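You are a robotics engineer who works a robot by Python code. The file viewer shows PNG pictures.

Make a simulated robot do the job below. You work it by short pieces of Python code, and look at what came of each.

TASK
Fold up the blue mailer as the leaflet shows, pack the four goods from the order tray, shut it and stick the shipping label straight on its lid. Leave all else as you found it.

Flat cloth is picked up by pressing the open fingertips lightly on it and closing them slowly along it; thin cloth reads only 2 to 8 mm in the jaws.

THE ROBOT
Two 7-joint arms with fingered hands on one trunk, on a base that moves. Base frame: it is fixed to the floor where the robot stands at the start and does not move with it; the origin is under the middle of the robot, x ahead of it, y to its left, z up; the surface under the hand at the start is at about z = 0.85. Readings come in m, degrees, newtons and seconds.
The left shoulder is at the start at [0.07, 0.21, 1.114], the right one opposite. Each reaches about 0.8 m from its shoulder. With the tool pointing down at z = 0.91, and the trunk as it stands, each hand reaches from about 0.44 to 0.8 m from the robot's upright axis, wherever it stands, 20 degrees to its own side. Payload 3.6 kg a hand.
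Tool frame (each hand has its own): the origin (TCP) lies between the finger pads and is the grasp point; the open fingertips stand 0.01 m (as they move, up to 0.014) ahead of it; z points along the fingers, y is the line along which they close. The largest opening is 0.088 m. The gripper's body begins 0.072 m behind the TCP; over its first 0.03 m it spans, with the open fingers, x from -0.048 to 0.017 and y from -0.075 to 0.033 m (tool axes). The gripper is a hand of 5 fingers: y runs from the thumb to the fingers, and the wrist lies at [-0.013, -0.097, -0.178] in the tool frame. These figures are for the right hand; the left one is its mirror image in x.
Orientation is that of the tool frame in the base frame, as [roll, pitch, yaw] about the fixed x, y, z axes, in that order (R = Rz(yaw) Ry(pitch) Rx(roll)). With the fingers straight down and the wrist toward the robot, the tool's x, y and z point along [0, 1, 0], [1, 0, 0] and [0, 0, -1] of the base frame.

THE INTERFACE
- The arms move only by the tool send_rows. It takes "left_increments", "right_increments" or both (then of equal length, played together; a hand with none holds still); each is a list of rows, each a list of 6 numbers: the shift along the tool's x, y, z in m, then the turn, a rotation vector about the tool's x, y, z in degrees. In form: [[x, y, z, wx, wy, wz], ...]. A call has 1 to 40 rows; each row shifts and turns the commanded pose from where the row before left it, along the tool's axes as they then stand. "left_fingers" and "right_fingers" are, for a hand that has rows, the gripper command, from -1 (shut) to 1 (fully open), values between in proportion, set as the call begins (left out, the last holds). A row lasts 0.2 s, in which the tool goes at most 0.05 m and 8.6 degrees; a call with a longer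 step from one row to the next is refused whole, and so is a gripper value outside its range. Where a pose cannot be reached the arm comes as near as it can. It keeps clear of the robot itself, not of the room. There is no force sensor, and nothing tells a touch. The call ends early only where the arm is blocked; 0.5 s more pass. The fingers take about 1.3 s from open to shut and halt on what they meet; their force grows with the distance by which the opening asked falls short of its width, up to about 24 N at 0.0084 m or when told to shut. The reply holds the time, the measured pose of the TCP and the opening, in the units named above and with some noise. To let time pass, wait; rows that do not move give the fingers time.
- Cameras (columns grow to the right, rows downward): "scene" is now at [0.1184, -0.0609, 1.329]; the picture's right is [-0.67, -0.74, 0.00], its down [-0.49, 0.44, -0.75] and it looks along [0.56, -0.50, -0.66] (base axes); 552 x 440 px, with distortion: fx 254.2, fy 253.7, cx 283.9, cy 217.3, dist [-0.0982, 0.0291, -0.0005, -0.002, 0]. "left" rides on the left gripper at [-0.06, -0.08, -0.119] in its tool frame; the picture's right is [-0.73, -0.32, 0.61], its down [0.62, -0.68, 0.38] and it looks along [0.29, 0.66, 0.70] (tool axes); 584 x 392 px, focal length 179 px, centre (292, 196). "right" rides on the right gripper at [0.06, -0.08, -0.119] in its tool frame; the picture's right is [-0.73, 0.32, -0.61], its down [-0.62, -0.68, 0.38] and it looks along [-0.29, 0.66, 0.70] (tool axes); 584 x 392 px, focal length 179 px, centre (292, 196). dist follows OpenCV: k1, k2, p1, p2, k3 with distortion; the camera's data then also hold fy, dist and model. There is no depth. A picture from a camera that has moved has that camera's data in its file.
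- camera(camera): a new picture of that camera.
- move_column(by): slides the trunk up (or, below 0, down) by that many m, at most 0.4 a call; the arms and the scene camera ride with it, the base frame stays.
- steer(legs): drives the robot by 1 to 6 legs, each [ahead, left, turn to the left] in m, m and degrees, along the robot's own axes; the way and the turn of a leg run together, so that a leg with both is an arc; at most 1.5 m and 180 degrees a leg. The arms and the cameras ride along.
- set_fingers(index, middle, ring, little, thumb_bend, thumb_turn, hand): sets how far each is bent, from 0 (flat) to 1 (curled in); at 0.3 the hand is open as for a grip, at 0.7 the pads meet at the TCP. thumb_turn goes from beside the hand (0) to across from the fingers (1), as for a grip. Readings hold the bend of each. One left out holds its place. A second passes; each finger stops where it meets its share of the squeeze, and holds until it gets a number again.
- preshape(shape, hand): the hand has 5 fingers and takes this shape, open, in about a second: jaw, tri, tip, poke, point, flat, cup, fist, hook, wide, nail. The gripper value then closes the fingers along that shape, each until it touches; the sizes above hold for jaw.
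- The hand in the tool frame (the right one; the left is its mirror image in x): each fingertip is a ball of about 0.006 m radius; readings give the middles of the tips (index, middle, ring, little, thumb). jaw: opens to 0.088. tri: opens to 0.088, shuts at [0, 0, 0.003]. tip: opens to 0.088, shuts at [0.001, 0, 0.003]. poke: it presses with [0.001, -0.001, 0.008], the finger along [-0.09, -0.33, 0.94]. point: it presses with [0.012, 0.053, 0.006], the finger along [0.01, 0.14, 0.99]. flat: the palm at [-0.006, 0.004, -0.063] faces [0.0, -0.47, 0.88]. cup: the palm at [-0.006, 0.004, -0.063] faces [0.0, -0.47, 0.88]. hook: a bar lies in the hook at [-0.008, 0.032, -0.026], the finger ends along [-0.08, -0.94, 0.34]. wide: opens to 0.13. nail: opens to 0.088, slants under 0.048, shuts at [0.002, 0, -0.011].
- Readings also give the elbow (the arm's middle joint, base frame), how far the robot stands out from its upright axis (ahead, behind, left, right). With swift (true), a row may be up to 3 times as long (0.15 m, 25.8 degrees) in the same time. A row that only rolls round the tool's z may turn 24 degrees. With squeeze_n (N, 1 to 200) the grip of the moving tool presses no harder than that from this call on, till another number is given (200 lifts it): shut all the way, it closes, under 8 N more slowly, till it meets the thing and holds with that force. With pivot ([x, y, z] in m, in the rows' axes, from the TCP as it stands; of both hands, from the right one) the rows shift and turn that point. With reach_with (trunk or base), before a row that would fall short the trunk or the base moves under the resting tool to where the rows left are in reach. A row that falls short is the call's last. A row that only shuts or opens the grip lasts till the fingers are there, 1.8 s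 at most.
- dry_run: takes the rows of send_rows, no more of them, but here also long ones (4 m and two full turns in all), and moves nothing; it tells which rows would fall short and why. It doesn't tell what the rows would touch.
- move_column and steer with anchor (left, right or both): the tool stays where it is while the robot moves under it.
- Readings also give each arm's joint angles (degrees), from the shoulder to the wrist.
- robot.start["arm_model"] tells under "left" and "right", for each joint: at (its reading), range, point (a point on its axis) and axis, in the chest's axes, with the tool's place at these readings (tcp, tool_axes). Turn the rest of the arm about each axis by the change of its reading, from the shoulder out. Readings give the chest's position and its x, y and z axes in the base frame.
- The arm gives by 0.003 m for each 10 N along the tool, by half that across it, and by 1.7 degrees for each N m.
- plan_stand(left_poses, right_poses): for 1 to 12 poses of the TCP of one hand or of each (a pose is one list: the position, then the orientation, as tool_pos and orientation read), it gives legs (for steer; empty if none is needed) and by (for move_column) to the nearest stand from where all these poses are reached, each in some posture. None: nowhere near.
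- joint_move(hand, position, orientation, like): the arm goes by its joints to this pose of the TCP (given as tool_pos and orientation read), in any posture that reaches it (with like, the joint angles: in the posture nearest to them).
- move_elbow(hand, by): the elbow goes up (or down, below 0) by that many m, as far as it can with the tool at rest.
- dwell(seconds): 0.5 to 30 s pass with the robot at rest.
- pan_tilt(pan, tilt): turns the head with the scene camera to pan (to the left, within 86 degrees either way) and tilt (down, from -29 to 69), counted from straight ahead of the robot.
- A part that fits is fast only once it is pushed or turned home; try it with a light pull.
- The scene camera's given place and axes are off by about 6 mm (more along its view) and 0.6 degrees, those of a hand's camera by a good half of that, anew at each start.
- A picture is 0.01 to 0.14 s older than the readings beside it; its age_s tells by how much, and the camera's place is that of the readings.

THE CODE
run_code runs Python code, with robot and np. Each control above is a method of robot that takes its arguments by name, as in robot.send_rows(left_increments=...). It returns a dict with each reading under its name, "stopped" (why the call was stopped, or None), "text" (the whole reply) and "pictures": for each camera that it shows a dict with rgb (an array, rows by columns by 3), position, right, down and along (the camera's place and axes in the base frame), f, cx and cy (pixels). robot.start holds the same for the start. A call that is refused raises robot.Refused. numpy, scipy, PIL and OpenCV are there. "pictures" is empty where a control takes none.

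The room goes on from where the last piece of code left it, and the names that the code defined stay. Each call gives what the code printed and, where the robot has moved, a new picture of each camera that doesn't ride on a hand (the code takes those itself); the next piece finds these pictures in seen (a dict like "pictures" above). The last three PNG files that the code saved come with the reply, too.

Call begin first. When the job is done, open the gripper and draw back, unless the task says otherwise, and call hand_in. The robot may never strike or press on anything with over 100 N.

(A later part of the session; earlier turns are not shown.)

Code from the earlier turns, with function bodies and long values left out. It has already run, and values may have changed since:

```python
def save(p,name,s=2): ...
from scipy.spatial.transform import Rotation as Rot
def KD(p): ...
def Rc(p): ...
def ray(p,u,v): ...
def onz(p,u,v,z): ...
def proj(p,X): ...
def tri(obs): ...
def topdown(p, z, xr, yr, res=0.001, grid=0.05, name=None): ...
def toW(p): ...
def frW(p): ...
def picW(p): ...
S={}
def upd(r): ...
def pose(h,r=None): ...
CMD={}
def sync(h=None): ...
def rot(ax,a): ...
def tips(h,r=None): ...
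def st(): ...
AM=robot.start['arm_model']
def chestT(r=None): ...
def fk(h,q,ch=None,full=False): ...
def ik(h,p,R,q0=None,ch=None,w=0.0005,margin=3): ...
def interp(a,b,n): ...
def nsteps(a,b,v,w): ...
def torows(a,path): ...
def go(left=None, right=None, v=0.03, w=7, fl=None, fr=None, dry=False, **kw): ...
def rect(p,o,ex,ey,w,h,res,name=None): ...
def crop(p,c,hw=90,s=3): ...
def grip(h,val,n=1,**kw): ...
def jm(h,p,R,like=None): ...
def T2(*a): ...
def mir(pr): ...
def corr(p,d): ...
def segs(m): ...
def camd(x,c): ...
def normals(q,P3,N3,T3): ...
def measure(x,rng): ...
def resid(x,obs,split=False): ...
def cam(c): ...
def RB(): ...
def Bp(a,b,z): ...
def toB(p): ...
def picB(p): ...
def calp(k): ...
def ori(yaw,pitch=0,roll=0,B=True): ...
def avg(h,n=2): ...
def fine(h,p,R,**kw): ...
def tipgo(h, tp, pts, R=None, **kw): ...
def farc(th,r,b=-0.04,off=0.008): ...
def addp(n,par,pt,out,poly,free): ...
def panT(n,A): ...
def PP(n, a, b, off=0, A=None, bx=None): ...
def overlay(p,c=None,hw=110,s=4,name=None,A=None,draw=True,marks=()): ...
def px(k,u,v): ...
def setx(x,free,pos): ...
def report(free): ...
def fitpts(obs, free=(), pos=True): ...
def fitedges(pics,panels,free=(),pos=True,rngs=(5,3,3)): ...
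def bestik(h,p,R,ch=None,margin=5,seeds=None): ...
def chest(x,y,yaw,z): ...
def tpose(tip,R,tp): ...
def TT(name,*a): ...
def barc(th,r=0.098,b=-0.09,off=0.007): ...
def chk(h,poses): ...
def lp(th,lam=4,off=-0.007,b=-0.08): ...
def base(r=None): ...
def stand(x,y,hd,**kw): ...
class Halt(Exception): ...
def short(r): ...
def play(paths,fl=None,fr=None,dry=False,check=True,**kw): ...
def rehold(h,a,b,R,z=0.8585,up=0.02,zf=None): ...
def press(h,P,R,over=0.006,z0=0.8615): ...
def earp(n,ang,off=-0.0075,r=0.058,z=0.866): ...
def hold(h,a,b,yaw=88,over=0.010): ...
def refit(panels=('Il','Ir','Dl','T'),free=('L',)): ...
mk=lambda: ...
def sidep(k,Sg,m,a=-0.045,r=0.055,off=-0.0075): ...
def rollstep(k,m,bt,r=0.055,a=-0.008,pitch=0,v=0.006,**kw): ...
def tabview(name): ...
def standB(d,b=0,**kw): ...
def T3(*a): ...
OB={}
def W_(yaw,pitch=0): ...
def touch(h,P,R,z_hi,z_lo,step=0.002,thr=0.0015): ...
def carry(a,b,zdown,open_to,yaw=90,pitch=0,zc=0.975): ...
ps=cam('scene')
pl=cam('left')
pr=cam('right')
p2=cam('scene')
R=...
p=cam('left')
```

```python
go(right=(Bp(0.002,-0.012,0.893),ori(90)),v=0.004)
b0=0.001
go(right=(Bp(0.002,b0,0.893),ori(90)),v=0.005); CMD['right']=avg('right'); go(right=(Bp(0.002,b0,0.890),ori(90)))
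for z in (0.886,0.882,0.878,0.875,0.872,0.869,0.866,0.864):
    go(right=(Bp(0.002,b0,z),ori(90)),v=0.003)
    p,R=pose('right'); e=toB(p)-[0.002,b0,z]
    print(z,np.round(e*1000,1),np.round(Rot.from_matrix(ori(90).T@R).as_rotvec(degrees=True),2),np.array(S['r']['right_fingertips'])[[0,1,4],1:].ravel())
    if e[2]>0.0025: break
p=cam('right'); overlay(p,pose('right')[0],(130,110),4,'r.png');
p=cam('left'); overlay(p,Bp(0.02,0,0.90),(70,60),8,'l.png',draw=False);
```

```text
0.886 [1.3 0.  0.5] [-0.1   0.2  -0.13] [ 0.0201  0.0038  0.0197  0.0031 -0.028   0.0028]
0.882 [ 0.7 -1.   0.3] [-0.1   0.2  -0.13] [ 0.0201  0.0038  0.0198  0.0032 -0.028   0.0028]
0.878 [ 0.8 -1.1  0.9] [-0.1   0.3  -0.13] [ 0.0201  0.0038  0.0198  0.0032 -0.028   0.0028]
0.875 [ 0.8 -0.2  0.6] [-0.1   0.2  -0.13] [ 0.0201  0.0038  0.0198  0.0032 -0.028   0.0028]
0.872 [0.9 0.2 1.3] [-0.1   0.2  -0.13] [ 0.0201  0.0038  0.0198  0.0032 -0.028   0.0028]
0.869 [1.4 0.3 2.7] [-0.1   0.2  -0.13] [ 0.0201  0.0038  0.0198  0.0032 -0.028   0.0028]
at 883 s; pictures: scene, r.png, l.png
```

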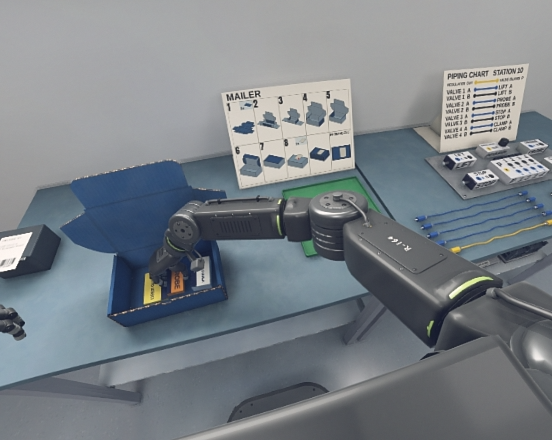

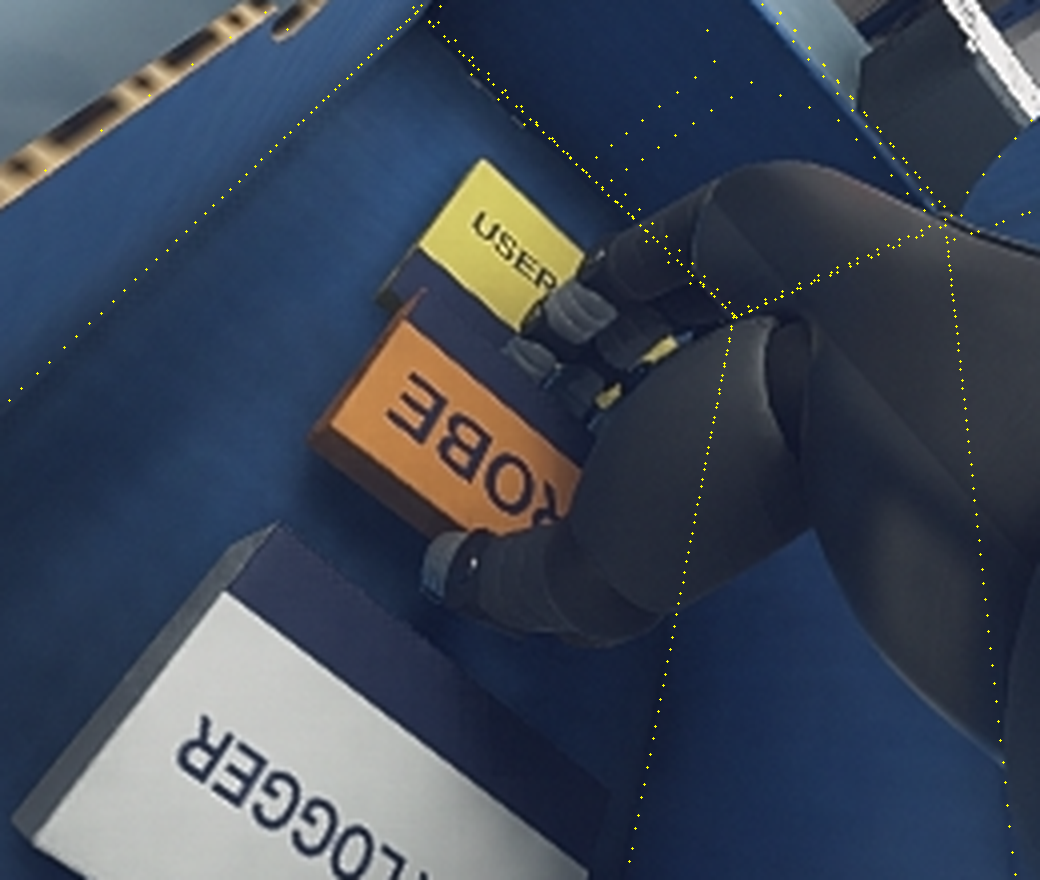

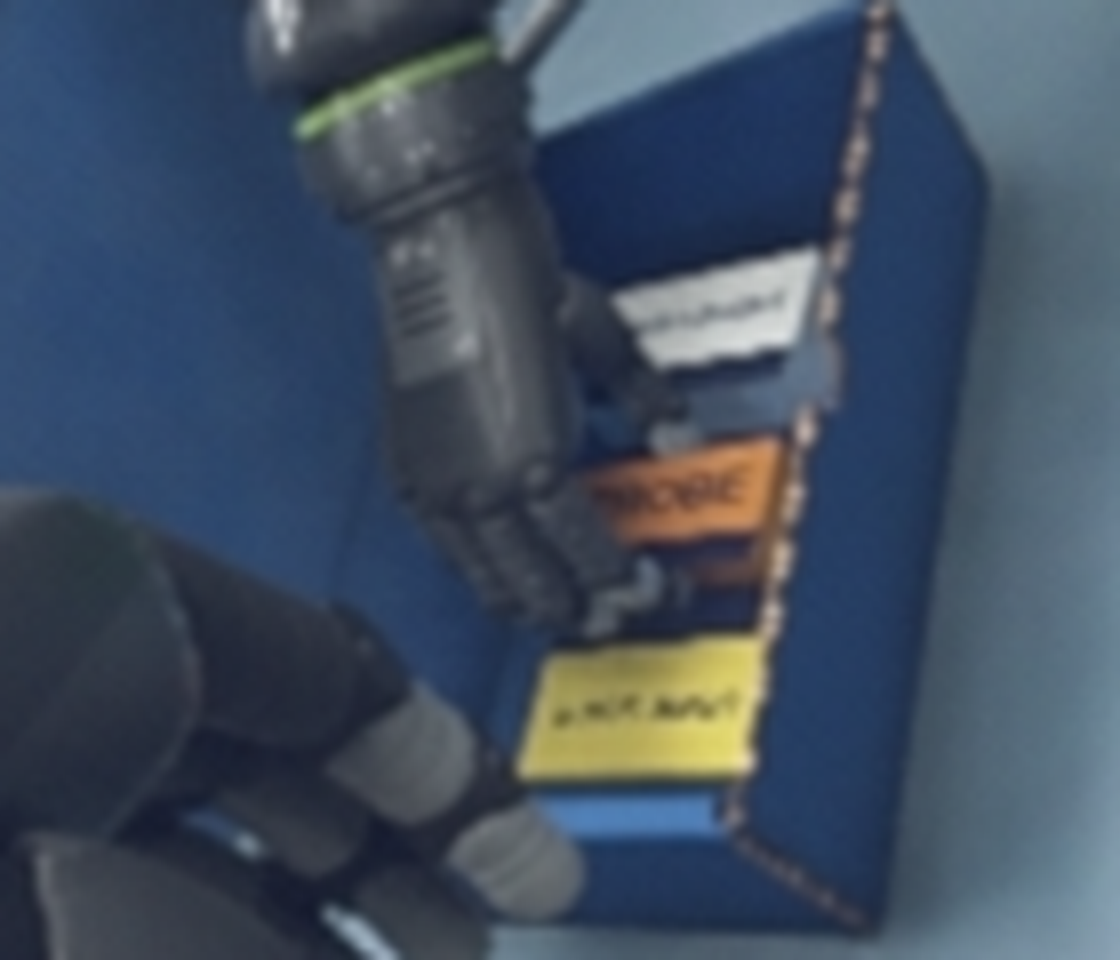

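```python
go(right=(Bp(0.002,b0,0.8725),ori(90)),v=0.003)
grip('right',0.044/0.044-1); upd(robot.dwell(seconds=0.5)); print(S['r']['right_opening'])
go(right=(Bp(0.002,b0,0.895),None),v=0.006); go(right=(Bp(-0.008,b0,0.975),None),v=0.025)
p=cam('right'); overlay(p,Bp(0,0,0.87),(130,110),4,'q.png');
go(right=(Bp(-0.01,-0.32,0.975),ori(75)),v=0.03,w=5)
R=W_(8)
go(right=((0.561,-0.548,0.92),R),fr=0.058/0.044-1,squeeze_n=200); st()
p=cam('right'); overlay(p,(0.561,-0.553,0.86),(110,90),5,'r.png',draw=False,marks=list(OB['bracket']));
p2=cam('scene'); overlay(p2,(0.561,-0.553,0.86),(50,40),10,'s.png',draw=False,marks=list(OB['bracket']));
```

```text
0.0435
left [0.3668 0.2083 1.0604] z [ 0. -0. -1.] y [ 0.68 -0.73  0.  ] open 0.0434 err [-1.   0.6 -0.2] 0.0deg q [83.2, 119.2, -86.2, 131.9, 114.6, -56.1, -41.6]
right [ 0.5587 -0.544   0.9194] z [ 0.  0. -1.] y [0.99 0.14 0.  ] open 0.0572 err [-2.3  4.  -0.6] 0.2deg q [62.3, 79.3, -85.2, 106.2, 57.5, -36.4, 33.6]
t 894.9 stopped None chest [ 0.0695 -0.1675  1.2394]
at 895 s; pictures: scene, q.png, r.png, s.png
```

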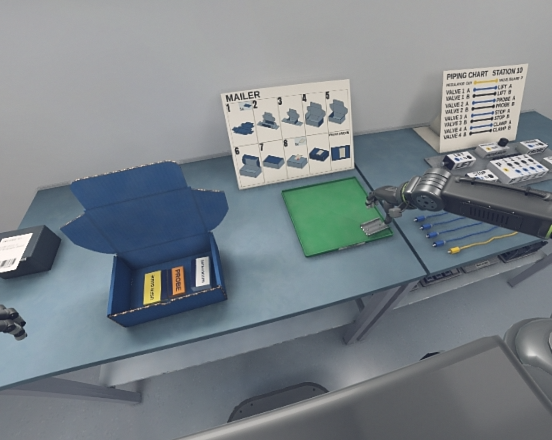

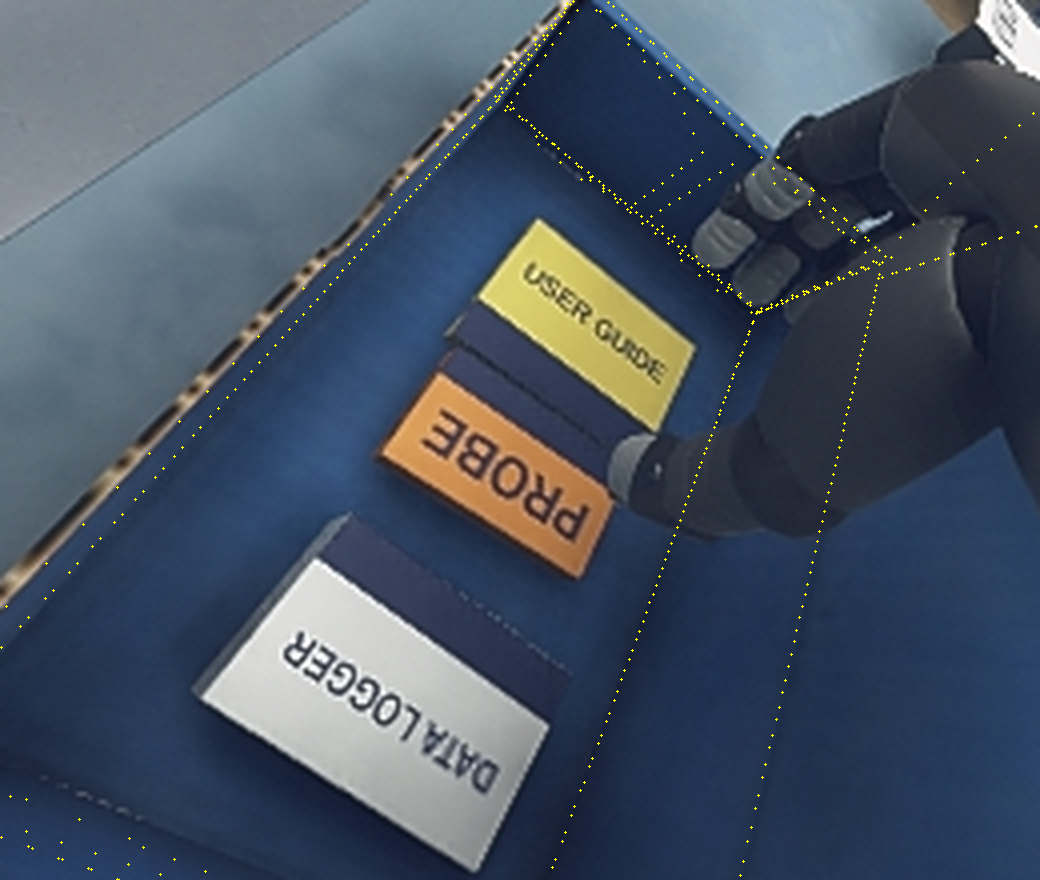

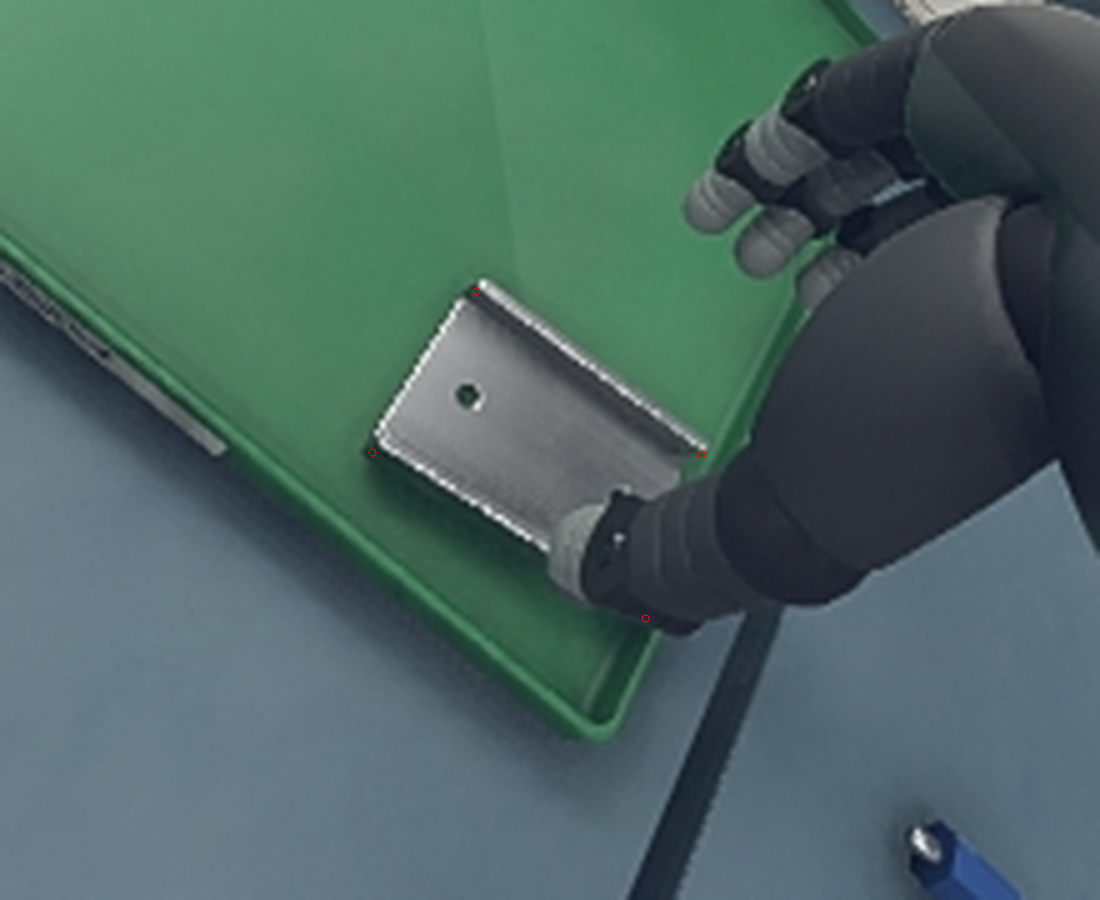

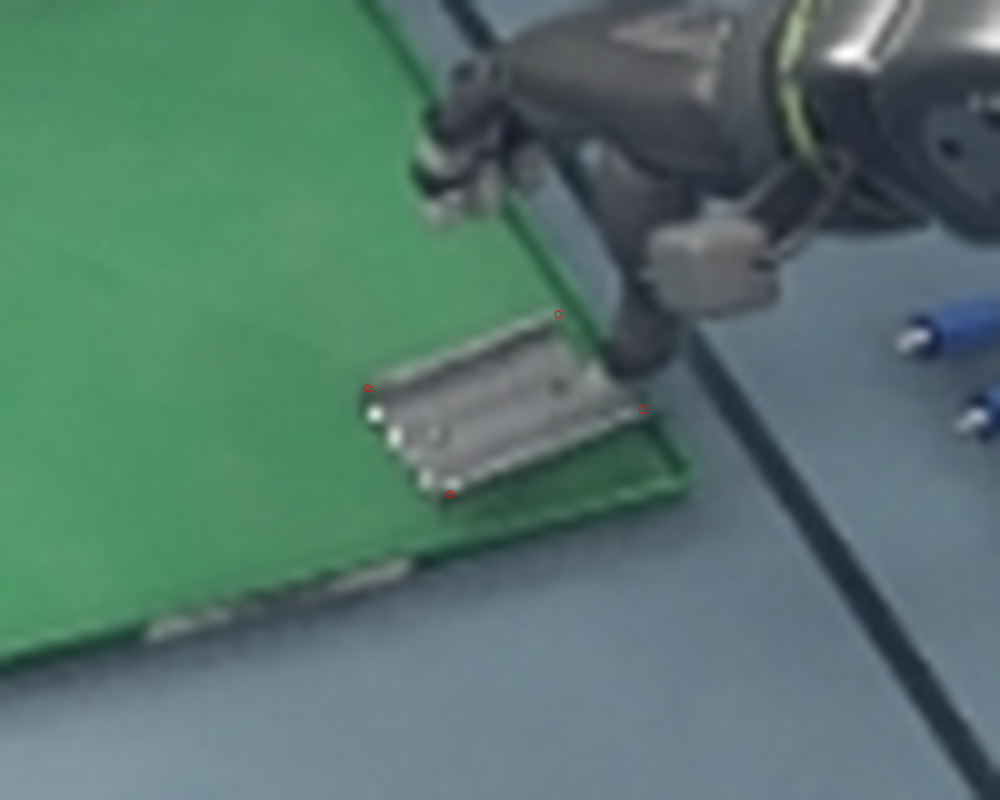

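```python
for nm,k,u,v,z in (('flange far-left','r',484,281,0.861),('flange far-right','r',708,448,0.861),('flange near-left','r',376,440,0.861),('flange near mid','r',548,552,0.861),('rim','r',400,580,0.861),('rim','r',500,655,0.861),('rim corner','r',600,735,0.861),('rim right','r',640,660,0.861),('rim right','r',745,440,0.861)):
    print(nm,np.round(onz(*px(k,u,v),z),4))
print(TT('fl',('r',484,281),('s',368,390)),TT('nl',('r',376,440),('s',452,490)),TT('fr',('r',708,448),('s',555,315)),TT('rim',('r',600,735),('s',688,485)))
```

```text
flange far-left [ 0.5793 -0.5161  0.861 ]
flange far-right [ 0.589  -0.5859  0.861 ]
flange near-left [ 0.537  -0.5209  0.861 ]
flange near mid [ 0.543  -0.5639  0.861 ]
rim [ 0.5206 -0.5415  0.861 ]
rim [ 0.5219 -0.5666  0.861 ]
rim corner [ 0.5225 -0.594   0.861 ]
rim right [ 0.5388 -0.5948  0.861 ]
rim right [ 0.5986 -0.5943  0.861 ]
fl [ 0.5777 -0.5162  0.8605] B [ 0.0222 -0.5328  0.8605] [[-1.0, 1.1], [-0.2, -0.5]]
nl [ 0.5348 -0.5208  0.8644] B [-0.021  -0.5352  0.8644] [[-0.4, 1.1], [-0.3, -0.3]]
fr [ 0.5929 -0.5896  0.8533] B [ 0.0336 -0.6068  0.8533] [[-0.5, 0.6], [-0.1, -0.3]]
rim [ 0.5274 -0.6024  0.8449] B [-0.0324 -0.6164  0.8449] [[-0.3, -0.4], [0.2, -0.0]]
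[ 0.5777 -0.5162  0.8605] [ 0.5348 -0.5208  0.8644] [ 0.5929 -0.5896  0.8533] [ 0.5274 -0.6024  0.8449]
at 895 s; pictures: none, as the robot has not moved
```

```python
R=W_(8); P=np.array([0.5628,-0.5505,0])
grip('right',0.051/0.044-1)
fine('right',P+[0,0,0.885],R,v=0.015)
for z in (0.875,0.870,0.867,0.865,0.8635,0.862):
    go(right=(P+[0,0,z],R),v=0.005); p,RR=pose('right'); e=p-P-[0,0,z]; print(z,np.round(e*1000,1),np.round(tips('right')[[0,1,2,4]],4).tolist())
    if e[2]>0.002: break
p=cam('right'); overlay(p,(0.561,-0.553,0.86),(110,90),5,'q.png',draw=False);
```

```text
0.875 [-1.9 -0.9 -0.5] [[0.5914, -0.5424, 0.8716], [0.5938, -0.5563, 0.8718], [0.5953, -0.57, 0.8748], [0.5297, -0.5561, 0.8711]]
0.87 [-0.9 -1.5 -0.7] [[0.5924, -0.5429, 0.8664], [0.5948, -0.5568, 0.8666], [0.5963, -0.5705, 0.8696], [0.5307, -0.5566, 0.8659]]
0.867 [-1.4 -1.1 -0.7] [[0.5919, -0.5425, 0.8634], [0.5944, -0.5564, 0.8637], [0.5959, -0.5701, 0.8667], [0.5302, -0.5562, 0.8629]]
0.865 [-2.1 -1.7  0.1] [[0.5912, -0.5431, 0.8622], [0.5937, -0.557, 0.8625], [0.5952, -0.5707, 0.8655], [0.5295, -0.5568, 0.8617]]
0.8635 [-1.5 -1.7 -0.3] [[0.5918, -0.5431, 0.8603], [0.5943, -0.557, 0.8606], [0.5958, -0.5707, 0.8636], [0.5301, -0.5568, 0.8598]]
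0.862 [-1.6 -1.5  1. ] [[0.5917, -0.5429, 0.8601], [0.5941, -0.5568, 0.8604], [0.5956, -0.5705, 0.8634], [0.53, -0.5566, 0.8596]]
at 903 s; pictures: scene, q.png
```

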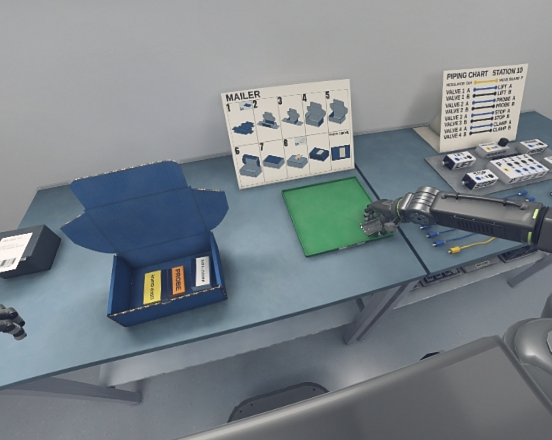

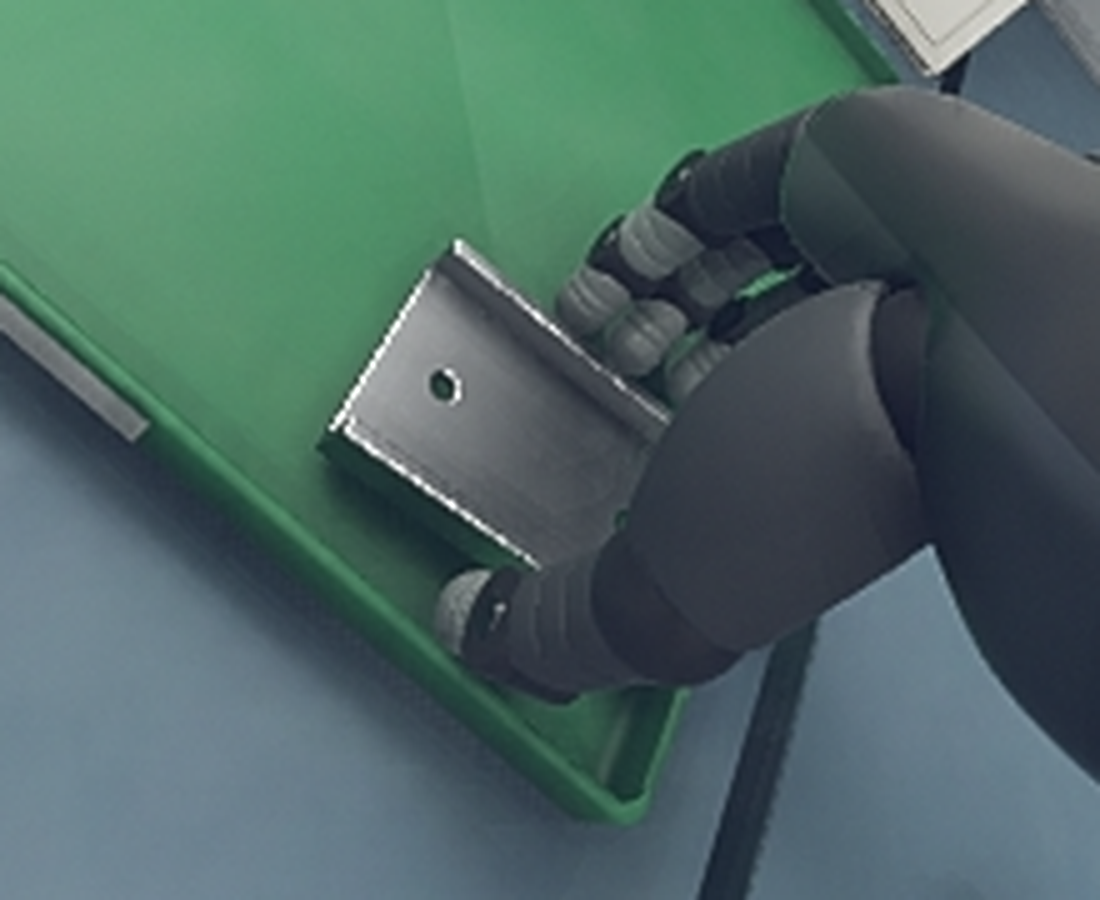

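```python
go(right=(P+[0.001,0,0.8628],R),v=0.005)
grip('right',-1,squeeze_n=8); upd(robot.dwell(seconds=0.5)); print(S['r']['right_opening'])
go(right=(P+[0.003,0.003,0.88],R),v=0.004); print(S['r']['right_opening']); go(right=(P+[0.005,0.02,0.89],R),v=0.01); st()
p=cam('right'); overlay(p,pose('right')[0],(110,90),5,'r.png',draw=False);
```

```text
0.0389
0.0373
left [0.3686 0.2076 1.0606] z [ 0. -0. -1.] y [ 0.68 -0.73  0.  ] open 0.0434 err [ 0.7 -0.2  0. ] 0.0deg q [83.3, 119.2, -85.9, 132.0, 114.7, -56.4, -41.5]
right [ 0.5668 -0.5311  0.8895] z [-0. -0. -1.] y [ 0.99  0.14 -0.  ] open 0.0373 err [-1.  -0.6 -0.5] 0.3deg q [63.4, 75.2, -90.3, 103.5, 51.8, -34.3, 39.2]
t 907.2 stopped None chest [ 0.07   -0.1673  1.2381]
at 907 s; pictures: scene, r.png
```

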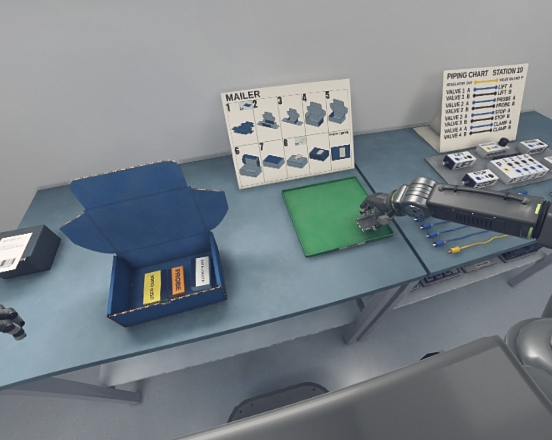

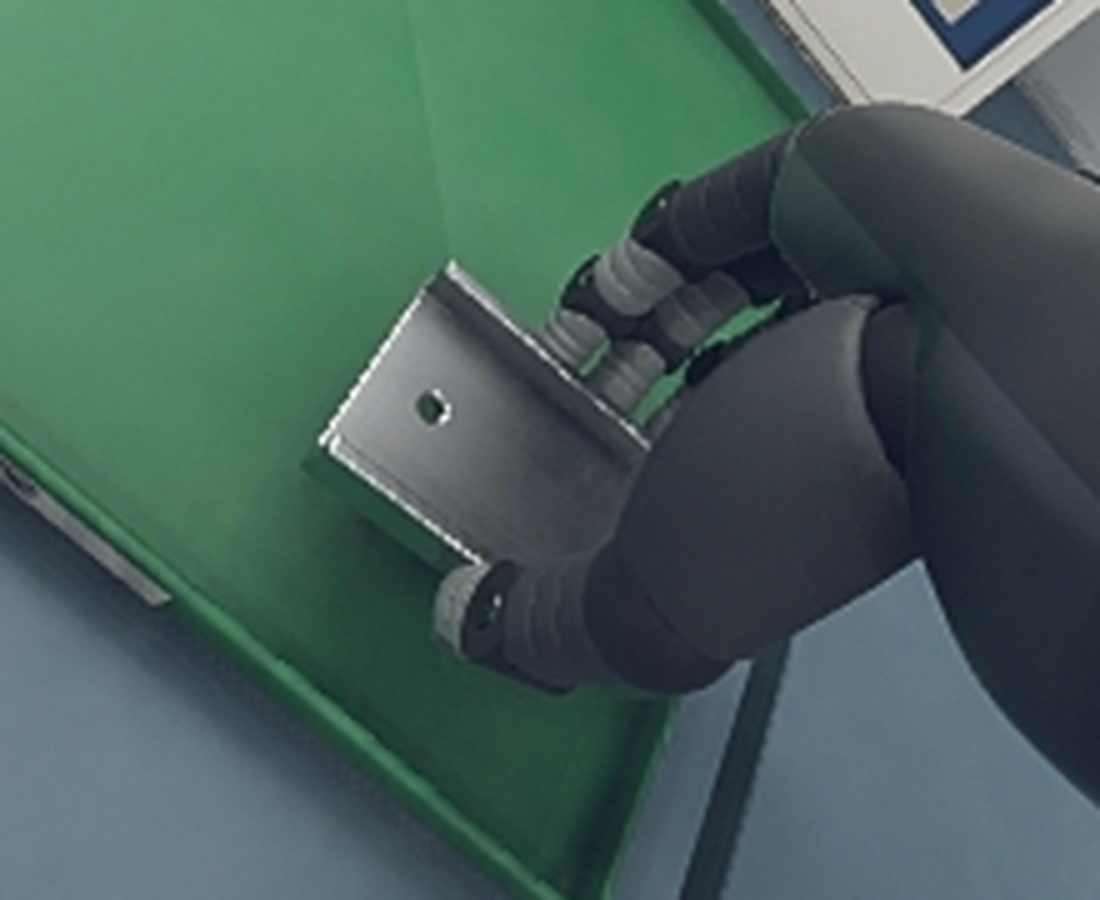

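```python
go(right=(np.r_[CMD['right'][0][:2],0.94],None),v=0.012)
go(right=(Bp(-0.01,-0.32,0.97),ori(70)),v=0.02,w=4); print(S['r']['right_opening'])
b0=0.049
go(right=(Bp(-0.005,b0,0.97),ori(90)),v=0.02,w=4); st()
CMD['right']=avg('right',1)
go(right=(Bp(0.002,b0,0.895),ori(90)),v=0.012);  CMD['right']=avg('right'); go(right=(Bp(0.002,b0,0.888),ori(90)),v=0.005)
for z in (0.882,0.878,0.875,0.872,0.870,0.868):
    go(right=(Bp(0.002,b0,z),ori(90)),v=0.003)
    p,R=pose('right'); e=toB(p)-[0.002,b0,z]
    print(z,np.round(e*1000,1),S['r']['right_opening'])
    if e[2]>0.002: break
p=cam('right'); overlay(p,pose('right')[0],(130,110),4,'r.png');
```

```text
0.0364
left [0.3671 0.2075 1.0598] z [ 0. -0. -1.] y [ 0.68 -0.73  0.  ] open 0.0434 err [-0.8 -0.3 -0.8] 0.0deg q [82.3, 119.4, -85.4, 132.4, 114.8, -55.7, -41.5]
right [0.5211 0.0616 0.9664] z [ 0. -0. -1.] y [-0.05  1.   -0.  ] open 0.0374 err [-0.3 -1.9 -3.6] 0.2deg q [75.3, -8.2, -88.0, 65.7, 89.2, -53.2, -24.2]
t 917.9 stopped None chest [ 0.0705 -0.164   1.2393]
0.882 [ 1.1 -0.4  0.6] 0.0364
0.878 [ 2.  -0.3 -0.7] 0.0364
0.875 [ 2.6 -1.3 -1. ] 0.0364
0.872 [ 1.6 -1.  -1.5] 0.0365
0.87 [ 1.1 -0.6  0.3] 0.0371
0.868 [ 1.  -0.2  2. ] 0.037
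at 927 s; pictures: scene, r.png
```

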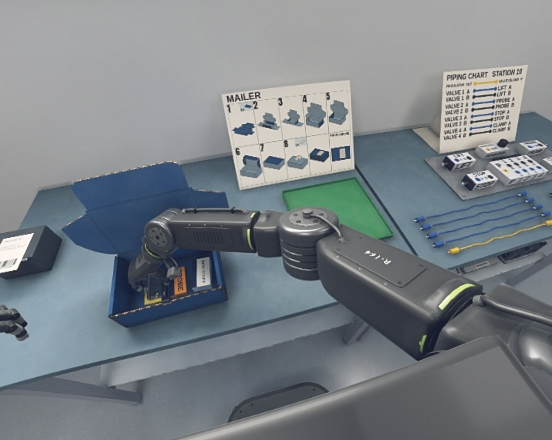

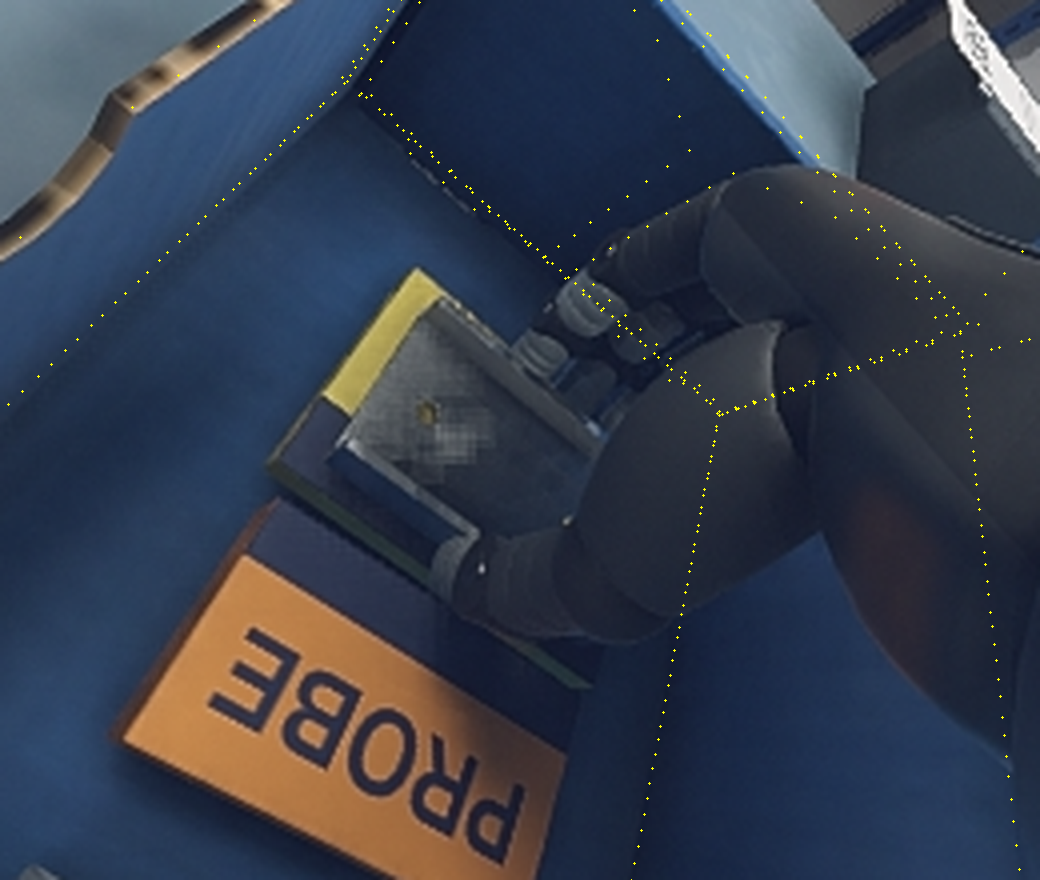

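```python
go(right=(Bp(0.002,b0,0.871),ori(90)),v=0.003)
grip('right',0.047/0.044-1); upd(robot.dwell(seconds=0.5)); print(S['r']['right_opening'])
go(right=(Bp(0.002,b0,0.895),None),v=0.006); go(right=(Bp(-0.008,b0-0.02,0.975),None),v=0.025,squeeze_n=200)
p=cam('right'); overlay(p,Bp(0,0,0.87),(130,110),4,'q.png');
go(right=(Bp(-0.02,-0.30,0.99),ori(70)),v=0.03,w=5)
go(right=((0.74,-0.38,0.97),W_(20,20)),v=0.03,w=5); st()
p=cam('right'); overlay(p,None,s=2,name='r.png',draw=False);
```

```text
0.0477
left [0.3671 0.2072 1.0599] z [ 0. -0. -1.] y [ 0.68 -0.73  0.  ] open 0.0434 err [-0.7 -0.6 -0.7] 0.0deg q [85.1, 119.3, -86.4, 132.1, 114.5, -57.6, -40.9]
right [ 0.7404 -0.3809  0.9654] z [ 0.32  0.12 -0.94] y [0.88 0.32 0.34] open 0.0471 err [ 0.4 -0.9 -4.6] 0.4deg q [64.0, 46.9, -75.0, 82.9, 49.0, -29.2, 29.4]
t 938.0 stopped None chest [ 0.0705 -0.165   1.2359]
at 938 s; pictures: scene, q.png, r.png
```

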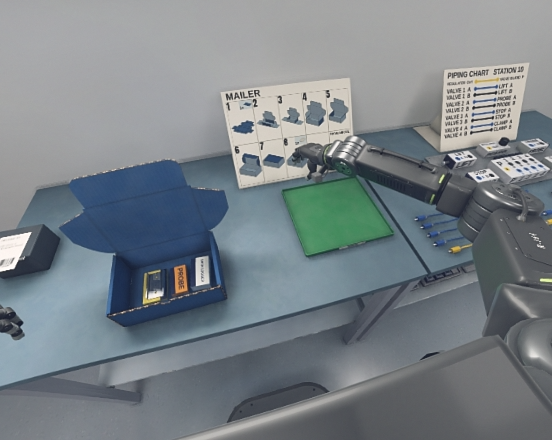

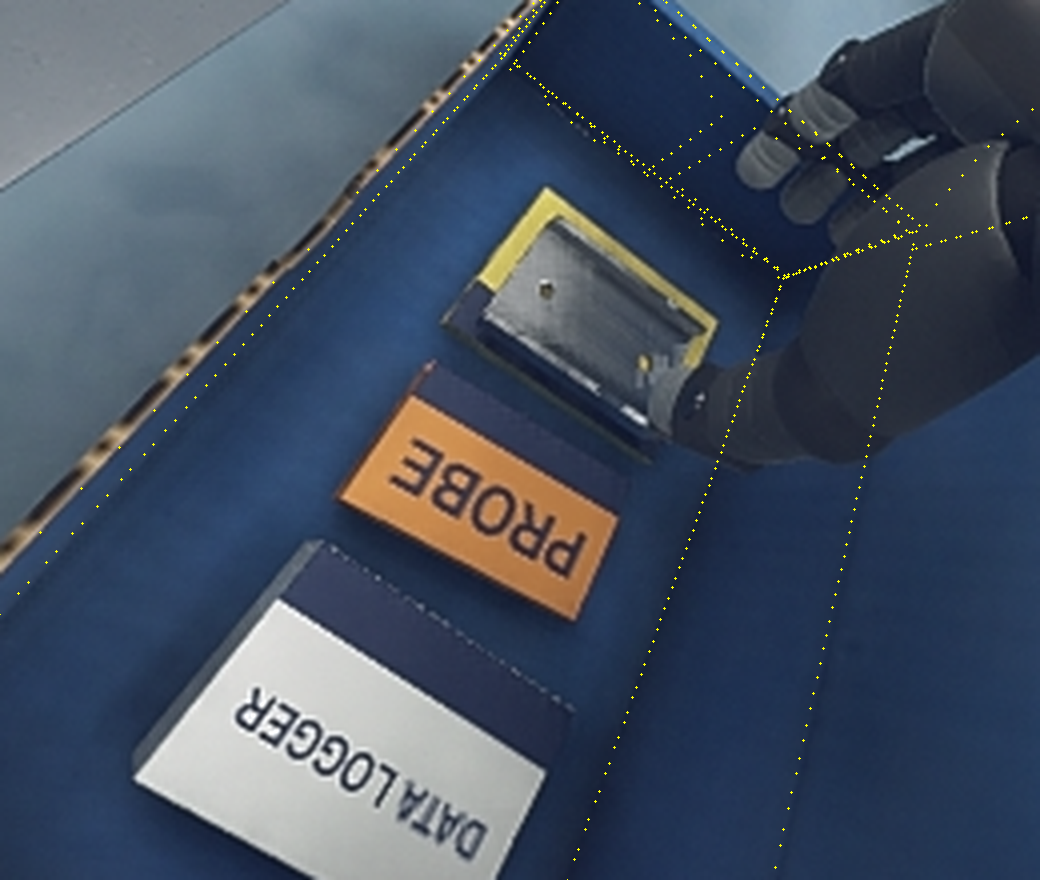

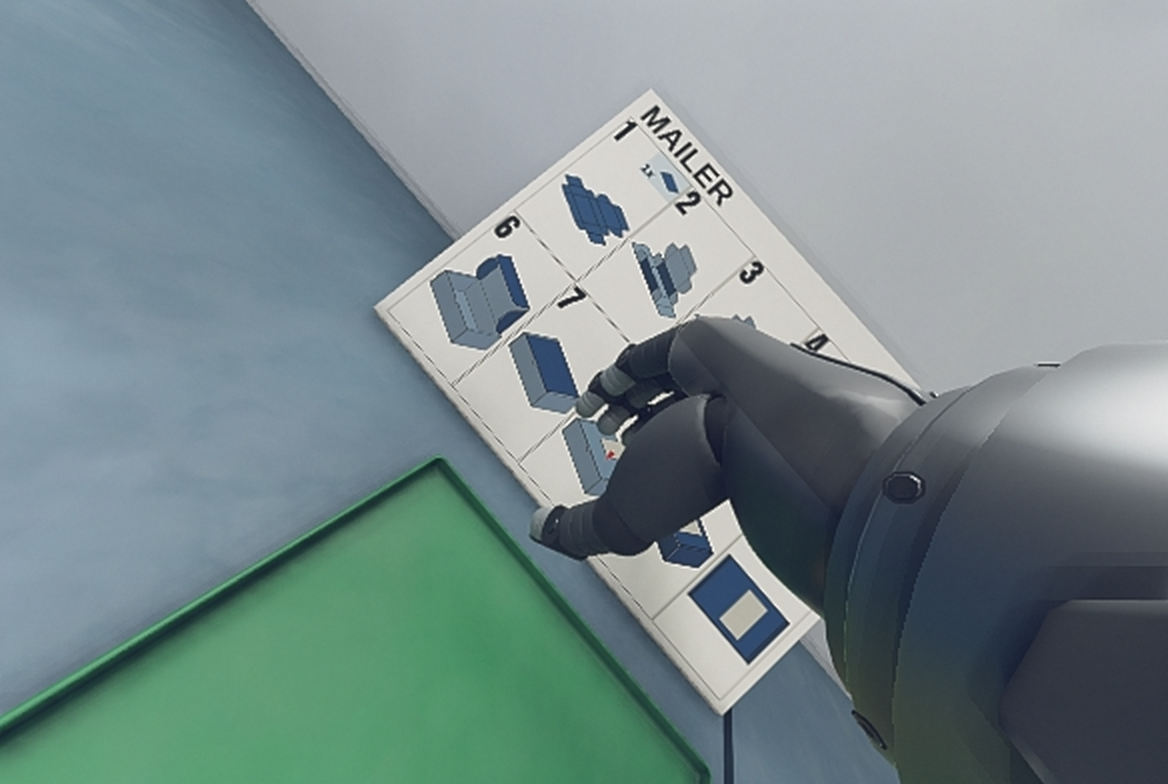

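```python
go(right=((0.46,-0.42,1.05),W_(40,20)),v=0.04,w=7)
standB(0.48)
upd(robot.pan_tilt(pan=0,tilt=42)); st()
```

```text
base [ 0.053 -0.007  3.1  ] None []
left [0.3317 0.3826 1.0611] z [ 0.01 -0.   -1.  ] y [ 0.72 -0.69  0.01] open 0.0434 err [-0.7 -0.1  0.7] 0.0deg q [85.2, 119.1, -86.5, 131.9, 114.4, -57.6, -40.8]
right [ 0.4607 -0.2412  1.047 ] z [ 0.25  0.24 -0.94] y [0.69 0.64 0.35] open 0.0471 err [-0.1  0.5  0.1] 0.1deg q [59.9, 100.3, -75.6, 138.0, 85.0, -18.8, -2.9]
t 943.8 stopped None chest [ 0.056  -0.0076  1.2355]
at 944 s; pictures: scene
```

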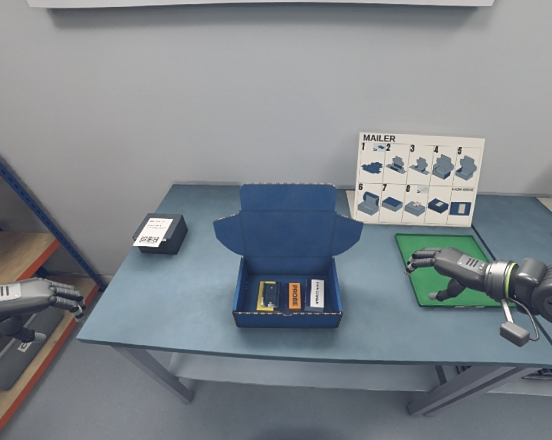

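```python
SG={'left':1,'right':-1}; DN={'left':'Dl','right':'Dr'}
def Rside(h,psi,down=0):
    s=SG[h]; c,n=np.cos(np.radians(psi)),np.sin(np.radians(psi))
    z=np.array([n,-s*c,0]); y=np.array([c,s*n,0]); up=np.array([0,0,1.])
    z=z*np.cos(np.radians(down))-up*np.sin(np.radians(down))
    return RB()@np.c_[np.cross(y,z),y,z]
def Dpt(h,th,r=0.052,off=0,al=0.247): return PP(DN[h],al,SG[h]*(0.11+r),off,{DN[h]:th})
for h in SG:
    print(h); L=[(Dpt(h,0,0.11),Rside(h,10)),(Dpt(h,0),Rside(h,10)),(Dpt(h,50),Rside(h,45)),(Dpt(h,100),Rside(h,40)),(Dpt(h,128),Rside(h,35))]
    chk(h,L)
go(left=(Dpt('left',0,0.13)+RB()@[-0.03,0,0],Rside('left',10)),right=(Dpt('right',0,0.13)+RB()@[-0.03,0,0],Rside('right',10)),fl=0.05/0.044-1,fr=0.05/0.044-1,v=0.03,w=6); st()
ps=cam('scene'); overlay(ps,Bp(0.02,0,0.97),(100,85),6,'s.png');
pl=cam('left'); overlay(pl,None,s=2,name='l.png');
pr=cam('right'); overlay(pr,None,s=2,name='r.png');
```

```text
left
  ik [ 47.  64. -75.  91.  37.  28. 121.] 0.0 0.0
  ik [ 43.  59. -70.  96.  45.  19. 109.] 0.0 0.0
  ik [ 36.  56. -75. 122. 133.  58.  12.] 0.0 0.0
  ik [ 37.  52. -76. 122. 133.  57.   9.] 0.0 0.0
  ik [ 39.  49. -77. 119. 133.  51.   9.] 0.0 0.0
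right
  ik [ 14.  46. -19.  90. 138. -30.  -1.] 0.0 0.0
  ik [ 16.  44. -26.  95. 133. -21.   3.] 0.0 0.0
  ik [ -1.  34. -27. 122. 140.  33. -23.] 0.0 0.0
  ik [  2.  33. -32. 122. 141.  32. -25.] 0.0 0.0
  ik [  6.  33. -35. 119. 145.  29. -26.] 0.0 0.0
Traceback (most recent call last):
  File "code112", line 11, in <module>
    go(left=(Dpt('left',0,0.13)+RB()@[-0.03,0,0],Rside('left',10)),right=(Dpt('right',0,0.13)+RB()@[-0.03,0,0],Rside('right',10)),fl=0.05/0.044-1,fr=0.05/0.044-1,v=0.03,w=6); st()
    ~~^^^^^^^^^^^^^^^^^^^^^^^^^^^^^^^^^^^^^^^^^^^^^^^^^^^^^^^^^^^^^^^^^^^^^^^^^^^^^^^^^^^^^^^^^^^^^^^^^^^^^^^^^^^^^^^^^^^^^^^^^^^^^^^^^^^^^^^^^^^^^^^^^^^^^^^^^^^^^^^^^^^^^^^
  File "code7", line 63, in go
    return play(paths,fl,fr,dry,**kw)
  File "code51", line 7, in play
    if 'every row is in reach' not in r or any(('would' in k) for k in r): raise Halt('DRY: '+r['text'].split('fingertips')[0])
                                                                           ^^^^^^^^^^^^^^^^^^^^^^^^^^^^^^^^^^^^^^^^^^^^^^^^^^^^
Halt: DRY: left hand would fall short: row 11, 12, 13, 14, 15, 16, 17, 18 (row 11: joint 5 at its end (1 is at the shoulder); short by 0.013 m and 5.0 degrees; another posture of the arm reaches the last pose; with reach_with the robot looks for a place from which the rows are in reach)
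left
at 944 s; pictures: scene
```

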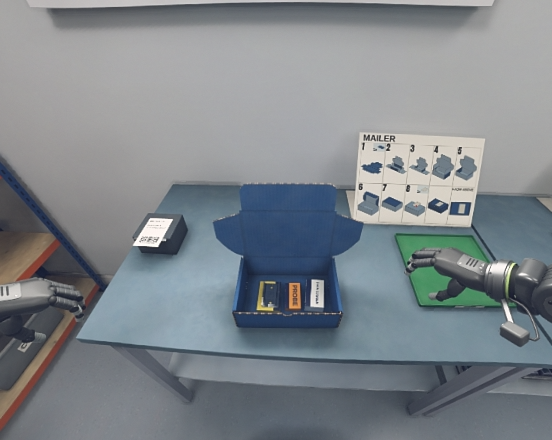

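```python
print(AM['left']['range'],AM['right']['range'])
for dn in (0,20):
  for h in SG:
    for q0 in ([14,46,-19,90,138,-30,-1],[45,60,-60,95,70,-20,60],[60,60,-80,95,0,-30,60],[20,45,-30,95,90,-20,45],[20,45,-30,95,-40,30,170]):
        q=np.array(q0,float); out=[]
        for th,psi,r in ((0,10,0.11),(0,10,0.052),(12,19,0.052),(25,27,0.052),(38,36,0.052),(50,45,0.052),(100,40,0.052),(128,35,0.052)):
            q,e1,e2=ik(h,Dpt(h,th,r),Rside(h,psi,dn),q,margin=4); out.append((np.round(q).astype(int).tolist(),round(e1*1000+e2,1)))
        print(dn,h,out[0],out[3],out[5],out[-1])
```

```text
[[-66.0, 170.0], [-23.0, 147.0], [-147.0, 147.0], [2.0, 144.0], [-164.0, 164.0], [-81.0, 81.0], [-172.0, 172.0]] [[-66.0, 170.0], [-23.0, 147.0], [-147.0, 147.0], [2.0, 144.0], [-164.0, 164.0], [-81.0, 81.0], [-172.0, 172.0]]
0 left ([14, 46, -19, 91, 138, -29, 0], np.float64(0.0)) ([11, 50, -34, 112, 134, 13, 2], np.float64(0.0)) ([7, 43, -38, 122, 135, 41, -10], np.float64(0.0)) ([13, 39, -45, 119, 138, 35, -14], np.float64(0.0))
0 left ([43, 64, -70, 91, 32, 27, 124], np.float64(0.0)) ([33, 61, -65, 112, 117, 27, 32], np.float64(0.0)) ([31, 55, -68, 122, 133, 56, 9], np.float64(0.0)) ([34, 48, -71, 119, 133, 48, 6], np.float64(0.0))
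0 left ([40, 63, -65, 91, 28, 26, 128], np.float64(0.0)) ([29, 60, -60, 112, 117, 25, 30], np.float64(0.0)) ([27, 54, -64, 122, 133, 54, 7], np.float64(0.0)) ([31, 47, -67, 119, 133, 47, 4], np.float64(0.0))
0 left ([12, 43, -16, 91, 131, -31, 4], np.float64(0.0)) ([12, 51, -37, 112, 130, 14, 8], np.float64(0.0)) ([10, 45, -42, 122, 134, 43, -6], np.float64(0.0)) ([16, 40, -48, 119, 137, 37, -10], np.float64(0.0))
0 left ([17, 52, -29, 91, -26, 26, 168], np.float64(0.0)) ([7, 46, -29, 112, -31, -10, 165], np.float64(0.0)) ([1, 35, -29, 122, -41, -34, 159], np.float64(0.0)) ([8, 33, -37, 119, -37, -30, 156], np.float64(0.0))
0 right ([14, 46, -19, 90, 138, -30, -1], np.float64(0.0)) ([10, 49, -32, 112, 135, 11, 1], np.float64(0.0)) ([6, 42, -37, 122, 135, 40, -10], np.float64(0.0)) ([12, 39, -43, 119, 139, 34, -14], np.float64(0.0))
0 right ([46, 64, -74, 90, 35, 28, 123], np.float64(0.0)) ([35, 62, -68, 112, 115, 28, 35], np.float64(0.0)) ([33, 56, -71, 122, 132, 56, 11], np.float64(0.0)) ([36, 49, -73, 119, 133, 49, 9], np.float64(0.0))
0 right ([37, 63, -61, 90, 23, 26, 131], np.float64(0.0)) ([27, 59, -57, 112, 116, 24, 31], np.float64(0.0)) ([25, 54, -61, 122, 132, 52, 7], np.float64(0.0)) ([29, 48, -64, 119, 133, 45, 3], np.float64(0.0))
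0 right ([12, 43, -14, 90, 131, -33, 4], np.float64(0.0)) ([12, 51, -36, 112, 128, 13, 10], np.float64(0.0)) ([9, 46, -42, 122, 134, 43, -6], np.float64(0.0)) ([16, 41, -48, 119, 137, 36, -10], np.float64(0.0))
0 right ([17, 52, -28, 90, -26, 26, 168], np.float64(0.0)) ([7, 46, -28, 112, -31, -9, 164], np.float64(0.0)) ([0, 35, -28, 122, -41, -34, 159], np.float64(0.0)) ([7, 34, -36, 119, -36, -30, 155], np.float64(0.0))
20 left ([23, 58, -31, 99, 107, -24, 28], np.float64(0.0)) ([10, 46, -24, 119, 23, -32, 103], np.float64(0.0)) ([3, 29, -21, 129, -8, -53, 114], np.float64(0.0)) ([9, 27, -29, 126, -4, -51, 110], np.float64(0.0))
20 left ([27, 62, -39, 99, 115, -20, 24], np.float64(0.0)) ([13, 50, -28, 119, 19, -31, 110], np.float64(0.0)) ([5, 34, -25, 129, -10, -54, 121], np.float64(0.0)) ([11, 31, -33, 126, -5, -51, 116], np.float64(0.0))
20 left ([34, 65, -48, 99, 125, -16, 17], np.float64(0.0)) ([15, 52, -31, 119, 16, -30, 115], np.float64(0.0)) ([7, 36, -28, 129, -11, -54, 125], np.float64(0.0)) ([13, 33, -35, 126, -6, -51, 120], np.float64(0.0))
20 left ([18, 53, -22, 99, 100, -29, 31], np.float64(0.0)) ([8, 43, -20, 119, 26, -34, 96], np.float64(0.0)) ([1, 24, -18, 129, -6, -52, 108], np.float64(0.0)) ([7, 23, -26, 126, -2, -50, 104], np.float64(0.0))
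20 left ([51, 69, -71, 99, -20, 11, 168], np.float64(0.0)) ([55, 66, -82, 119, -16, -30, 168], np.float64(0.0)) ([51, 59, -82, 129, -17, -64, 168], np.float64(0.0)) ([54, 52, -84, 126, -15, -58, 163], np.float64(0.0))
20 right ([23, 58, -31, 98, 109, -24, 26], np.float64(0.0)) ([11, 48, -24, 119, 23, -31, 104], np.float64(0.0)) ([3, 31, -21, 129, -8, -52, 115], np.float64(0.0)) ([9, 28, -29, 126, -3, -50, 111], np.float64(0.0))
20 right ([28, 62, -40, 98, 118, -20, 21], np.float64(0.0)) ([14, 51, -29, 119, 18, -30, 113], np.float64(0.0)) ([5, 35, -26, 129, -9, -53, 122], np.float64(0.0)) ([12, 32, -33, 126, -5, -50, 117], np.float64(0.0))
20 right ([33, 64, -47, 98, 127, -17, 15], np.float64(0.0)) ([18, 56, -36, 119, 12, -28, 123], np.float64(0.0)) ([11, 42, -33, 129, -12, -55, 132], np.float64(0.0)) ([17, 38, -40, 126, -8, -51, 127], np.float64(0.0))
20 right ([18, 53, -21, 98, 101, -30, 30], np.float64(0.0)) ([8, 43, -19, 119, 28, -33, 95], np.float64(0.0)) ([1, 24, -17, 129, -5, -52, 107], np.float64(0.0)) ([6, 23, -25, 126, -1, -50, 103], np.float64(0.0))
20 right ([50, 69, -70, 98, -20, 12, 168], np.float64(0.0)) ([54, 67, -81, 119, -17, -29, 168], np.float64(0.0)) ([50, 59, -81, 129, -17, -63, 168], np.float64(0.0)) ([53, 52, -83, 126, -15, -57, 163], np.float64(0.0))
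at 944 s; pictures: none, as the robot has not moved
```

```python
for h in ('left','right'):
    s=SG[h]; P=Bp(-0.04,s*0.30,1.04); R=Rside(h,10)
    q,e1,e2=ik(h,P,R,[14,46,-19,90,138,-30,-1]); print(h,np.round(q),e1,e2)
    jm(h,P,R,like=q); sync(h)
st()
go(left=(Dpt('left',0,0.115),Rside('left',10)),right=(Dpt('right',0,0.115),Rside('right',10)),fl=0.05/0.044-1,fr=0.05/0.044-1,v=0.02,w=6); st()
ps=cam('scene'); overlay(ps,Bp(0.02,0,0.97),(100,85),6,'s.png');
pl=cam('left'); overlay(pl,None,s=2,name='l.png');
pr=cam('right'); overlay(pr,None,s=2,name='r.png');
```

```text
left [-26.  54.  14. 108. 150. -37.  -7.] 1.2862573962182125e-06 0.00035015293371127275
solution.py:74: UserWarning: Gimbal lock detected. Setting third angle to zero since it is not possible to uniquely determine all angles.
right [-26.  54.  15. 107. 150. -38.  -7.] 1.1268179849489566e-07 1.7291898603942454e-05
left [0.4735 0.3121 1.04  ] z [ 0.22 -0.98 -0.  ] y [0.98 0.22 0.  ] open 0.0437 err [0.  0.  0.4] 0.0deg q [-25.3, 51.3, 15.9, 107.4, 145.4, -39.0, -3.4]
right [ 0.5041 -0.2882  1.0409] z [0.13 0.99 0.  ] y [ 0.99 -0.13  0.  ] open 0.0471 err [0. 0. 0.] 0.0deg q [-24.9, 50.9, 16.1, 107.0, 145.0, -39.6, -3.2]
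t 949.9 stopped None chest [ 0.0548 -0.0072  1.2368]
left [0.6053 0.2433 1.0206] z [ 0.22 -0.98 -0.  ] y [0.98 0.22 0.  ] open 0.0499 err [ 0.3 -0.6 -0.2] 0.2deg q [11.7, 43.0, -13.8, 90.3, 130.4, -32.8, 4.4]
right [ 0.6288 -0.2048  1.0213] z [0.12 0.99 0.  ] y [ 0.99 -0.12 -0.01] open 0.0503 err [1.2 0.8 0.5] 0.4deg q [12.3, 42.9, -14.1, 89.8, 130.6, -33.3, 4.6]
t 952.1 stopped None chest [ 0.0573 -0.0074  1.2368]
at 952 s; pictures: scene, s.png, l.png, r.png
```

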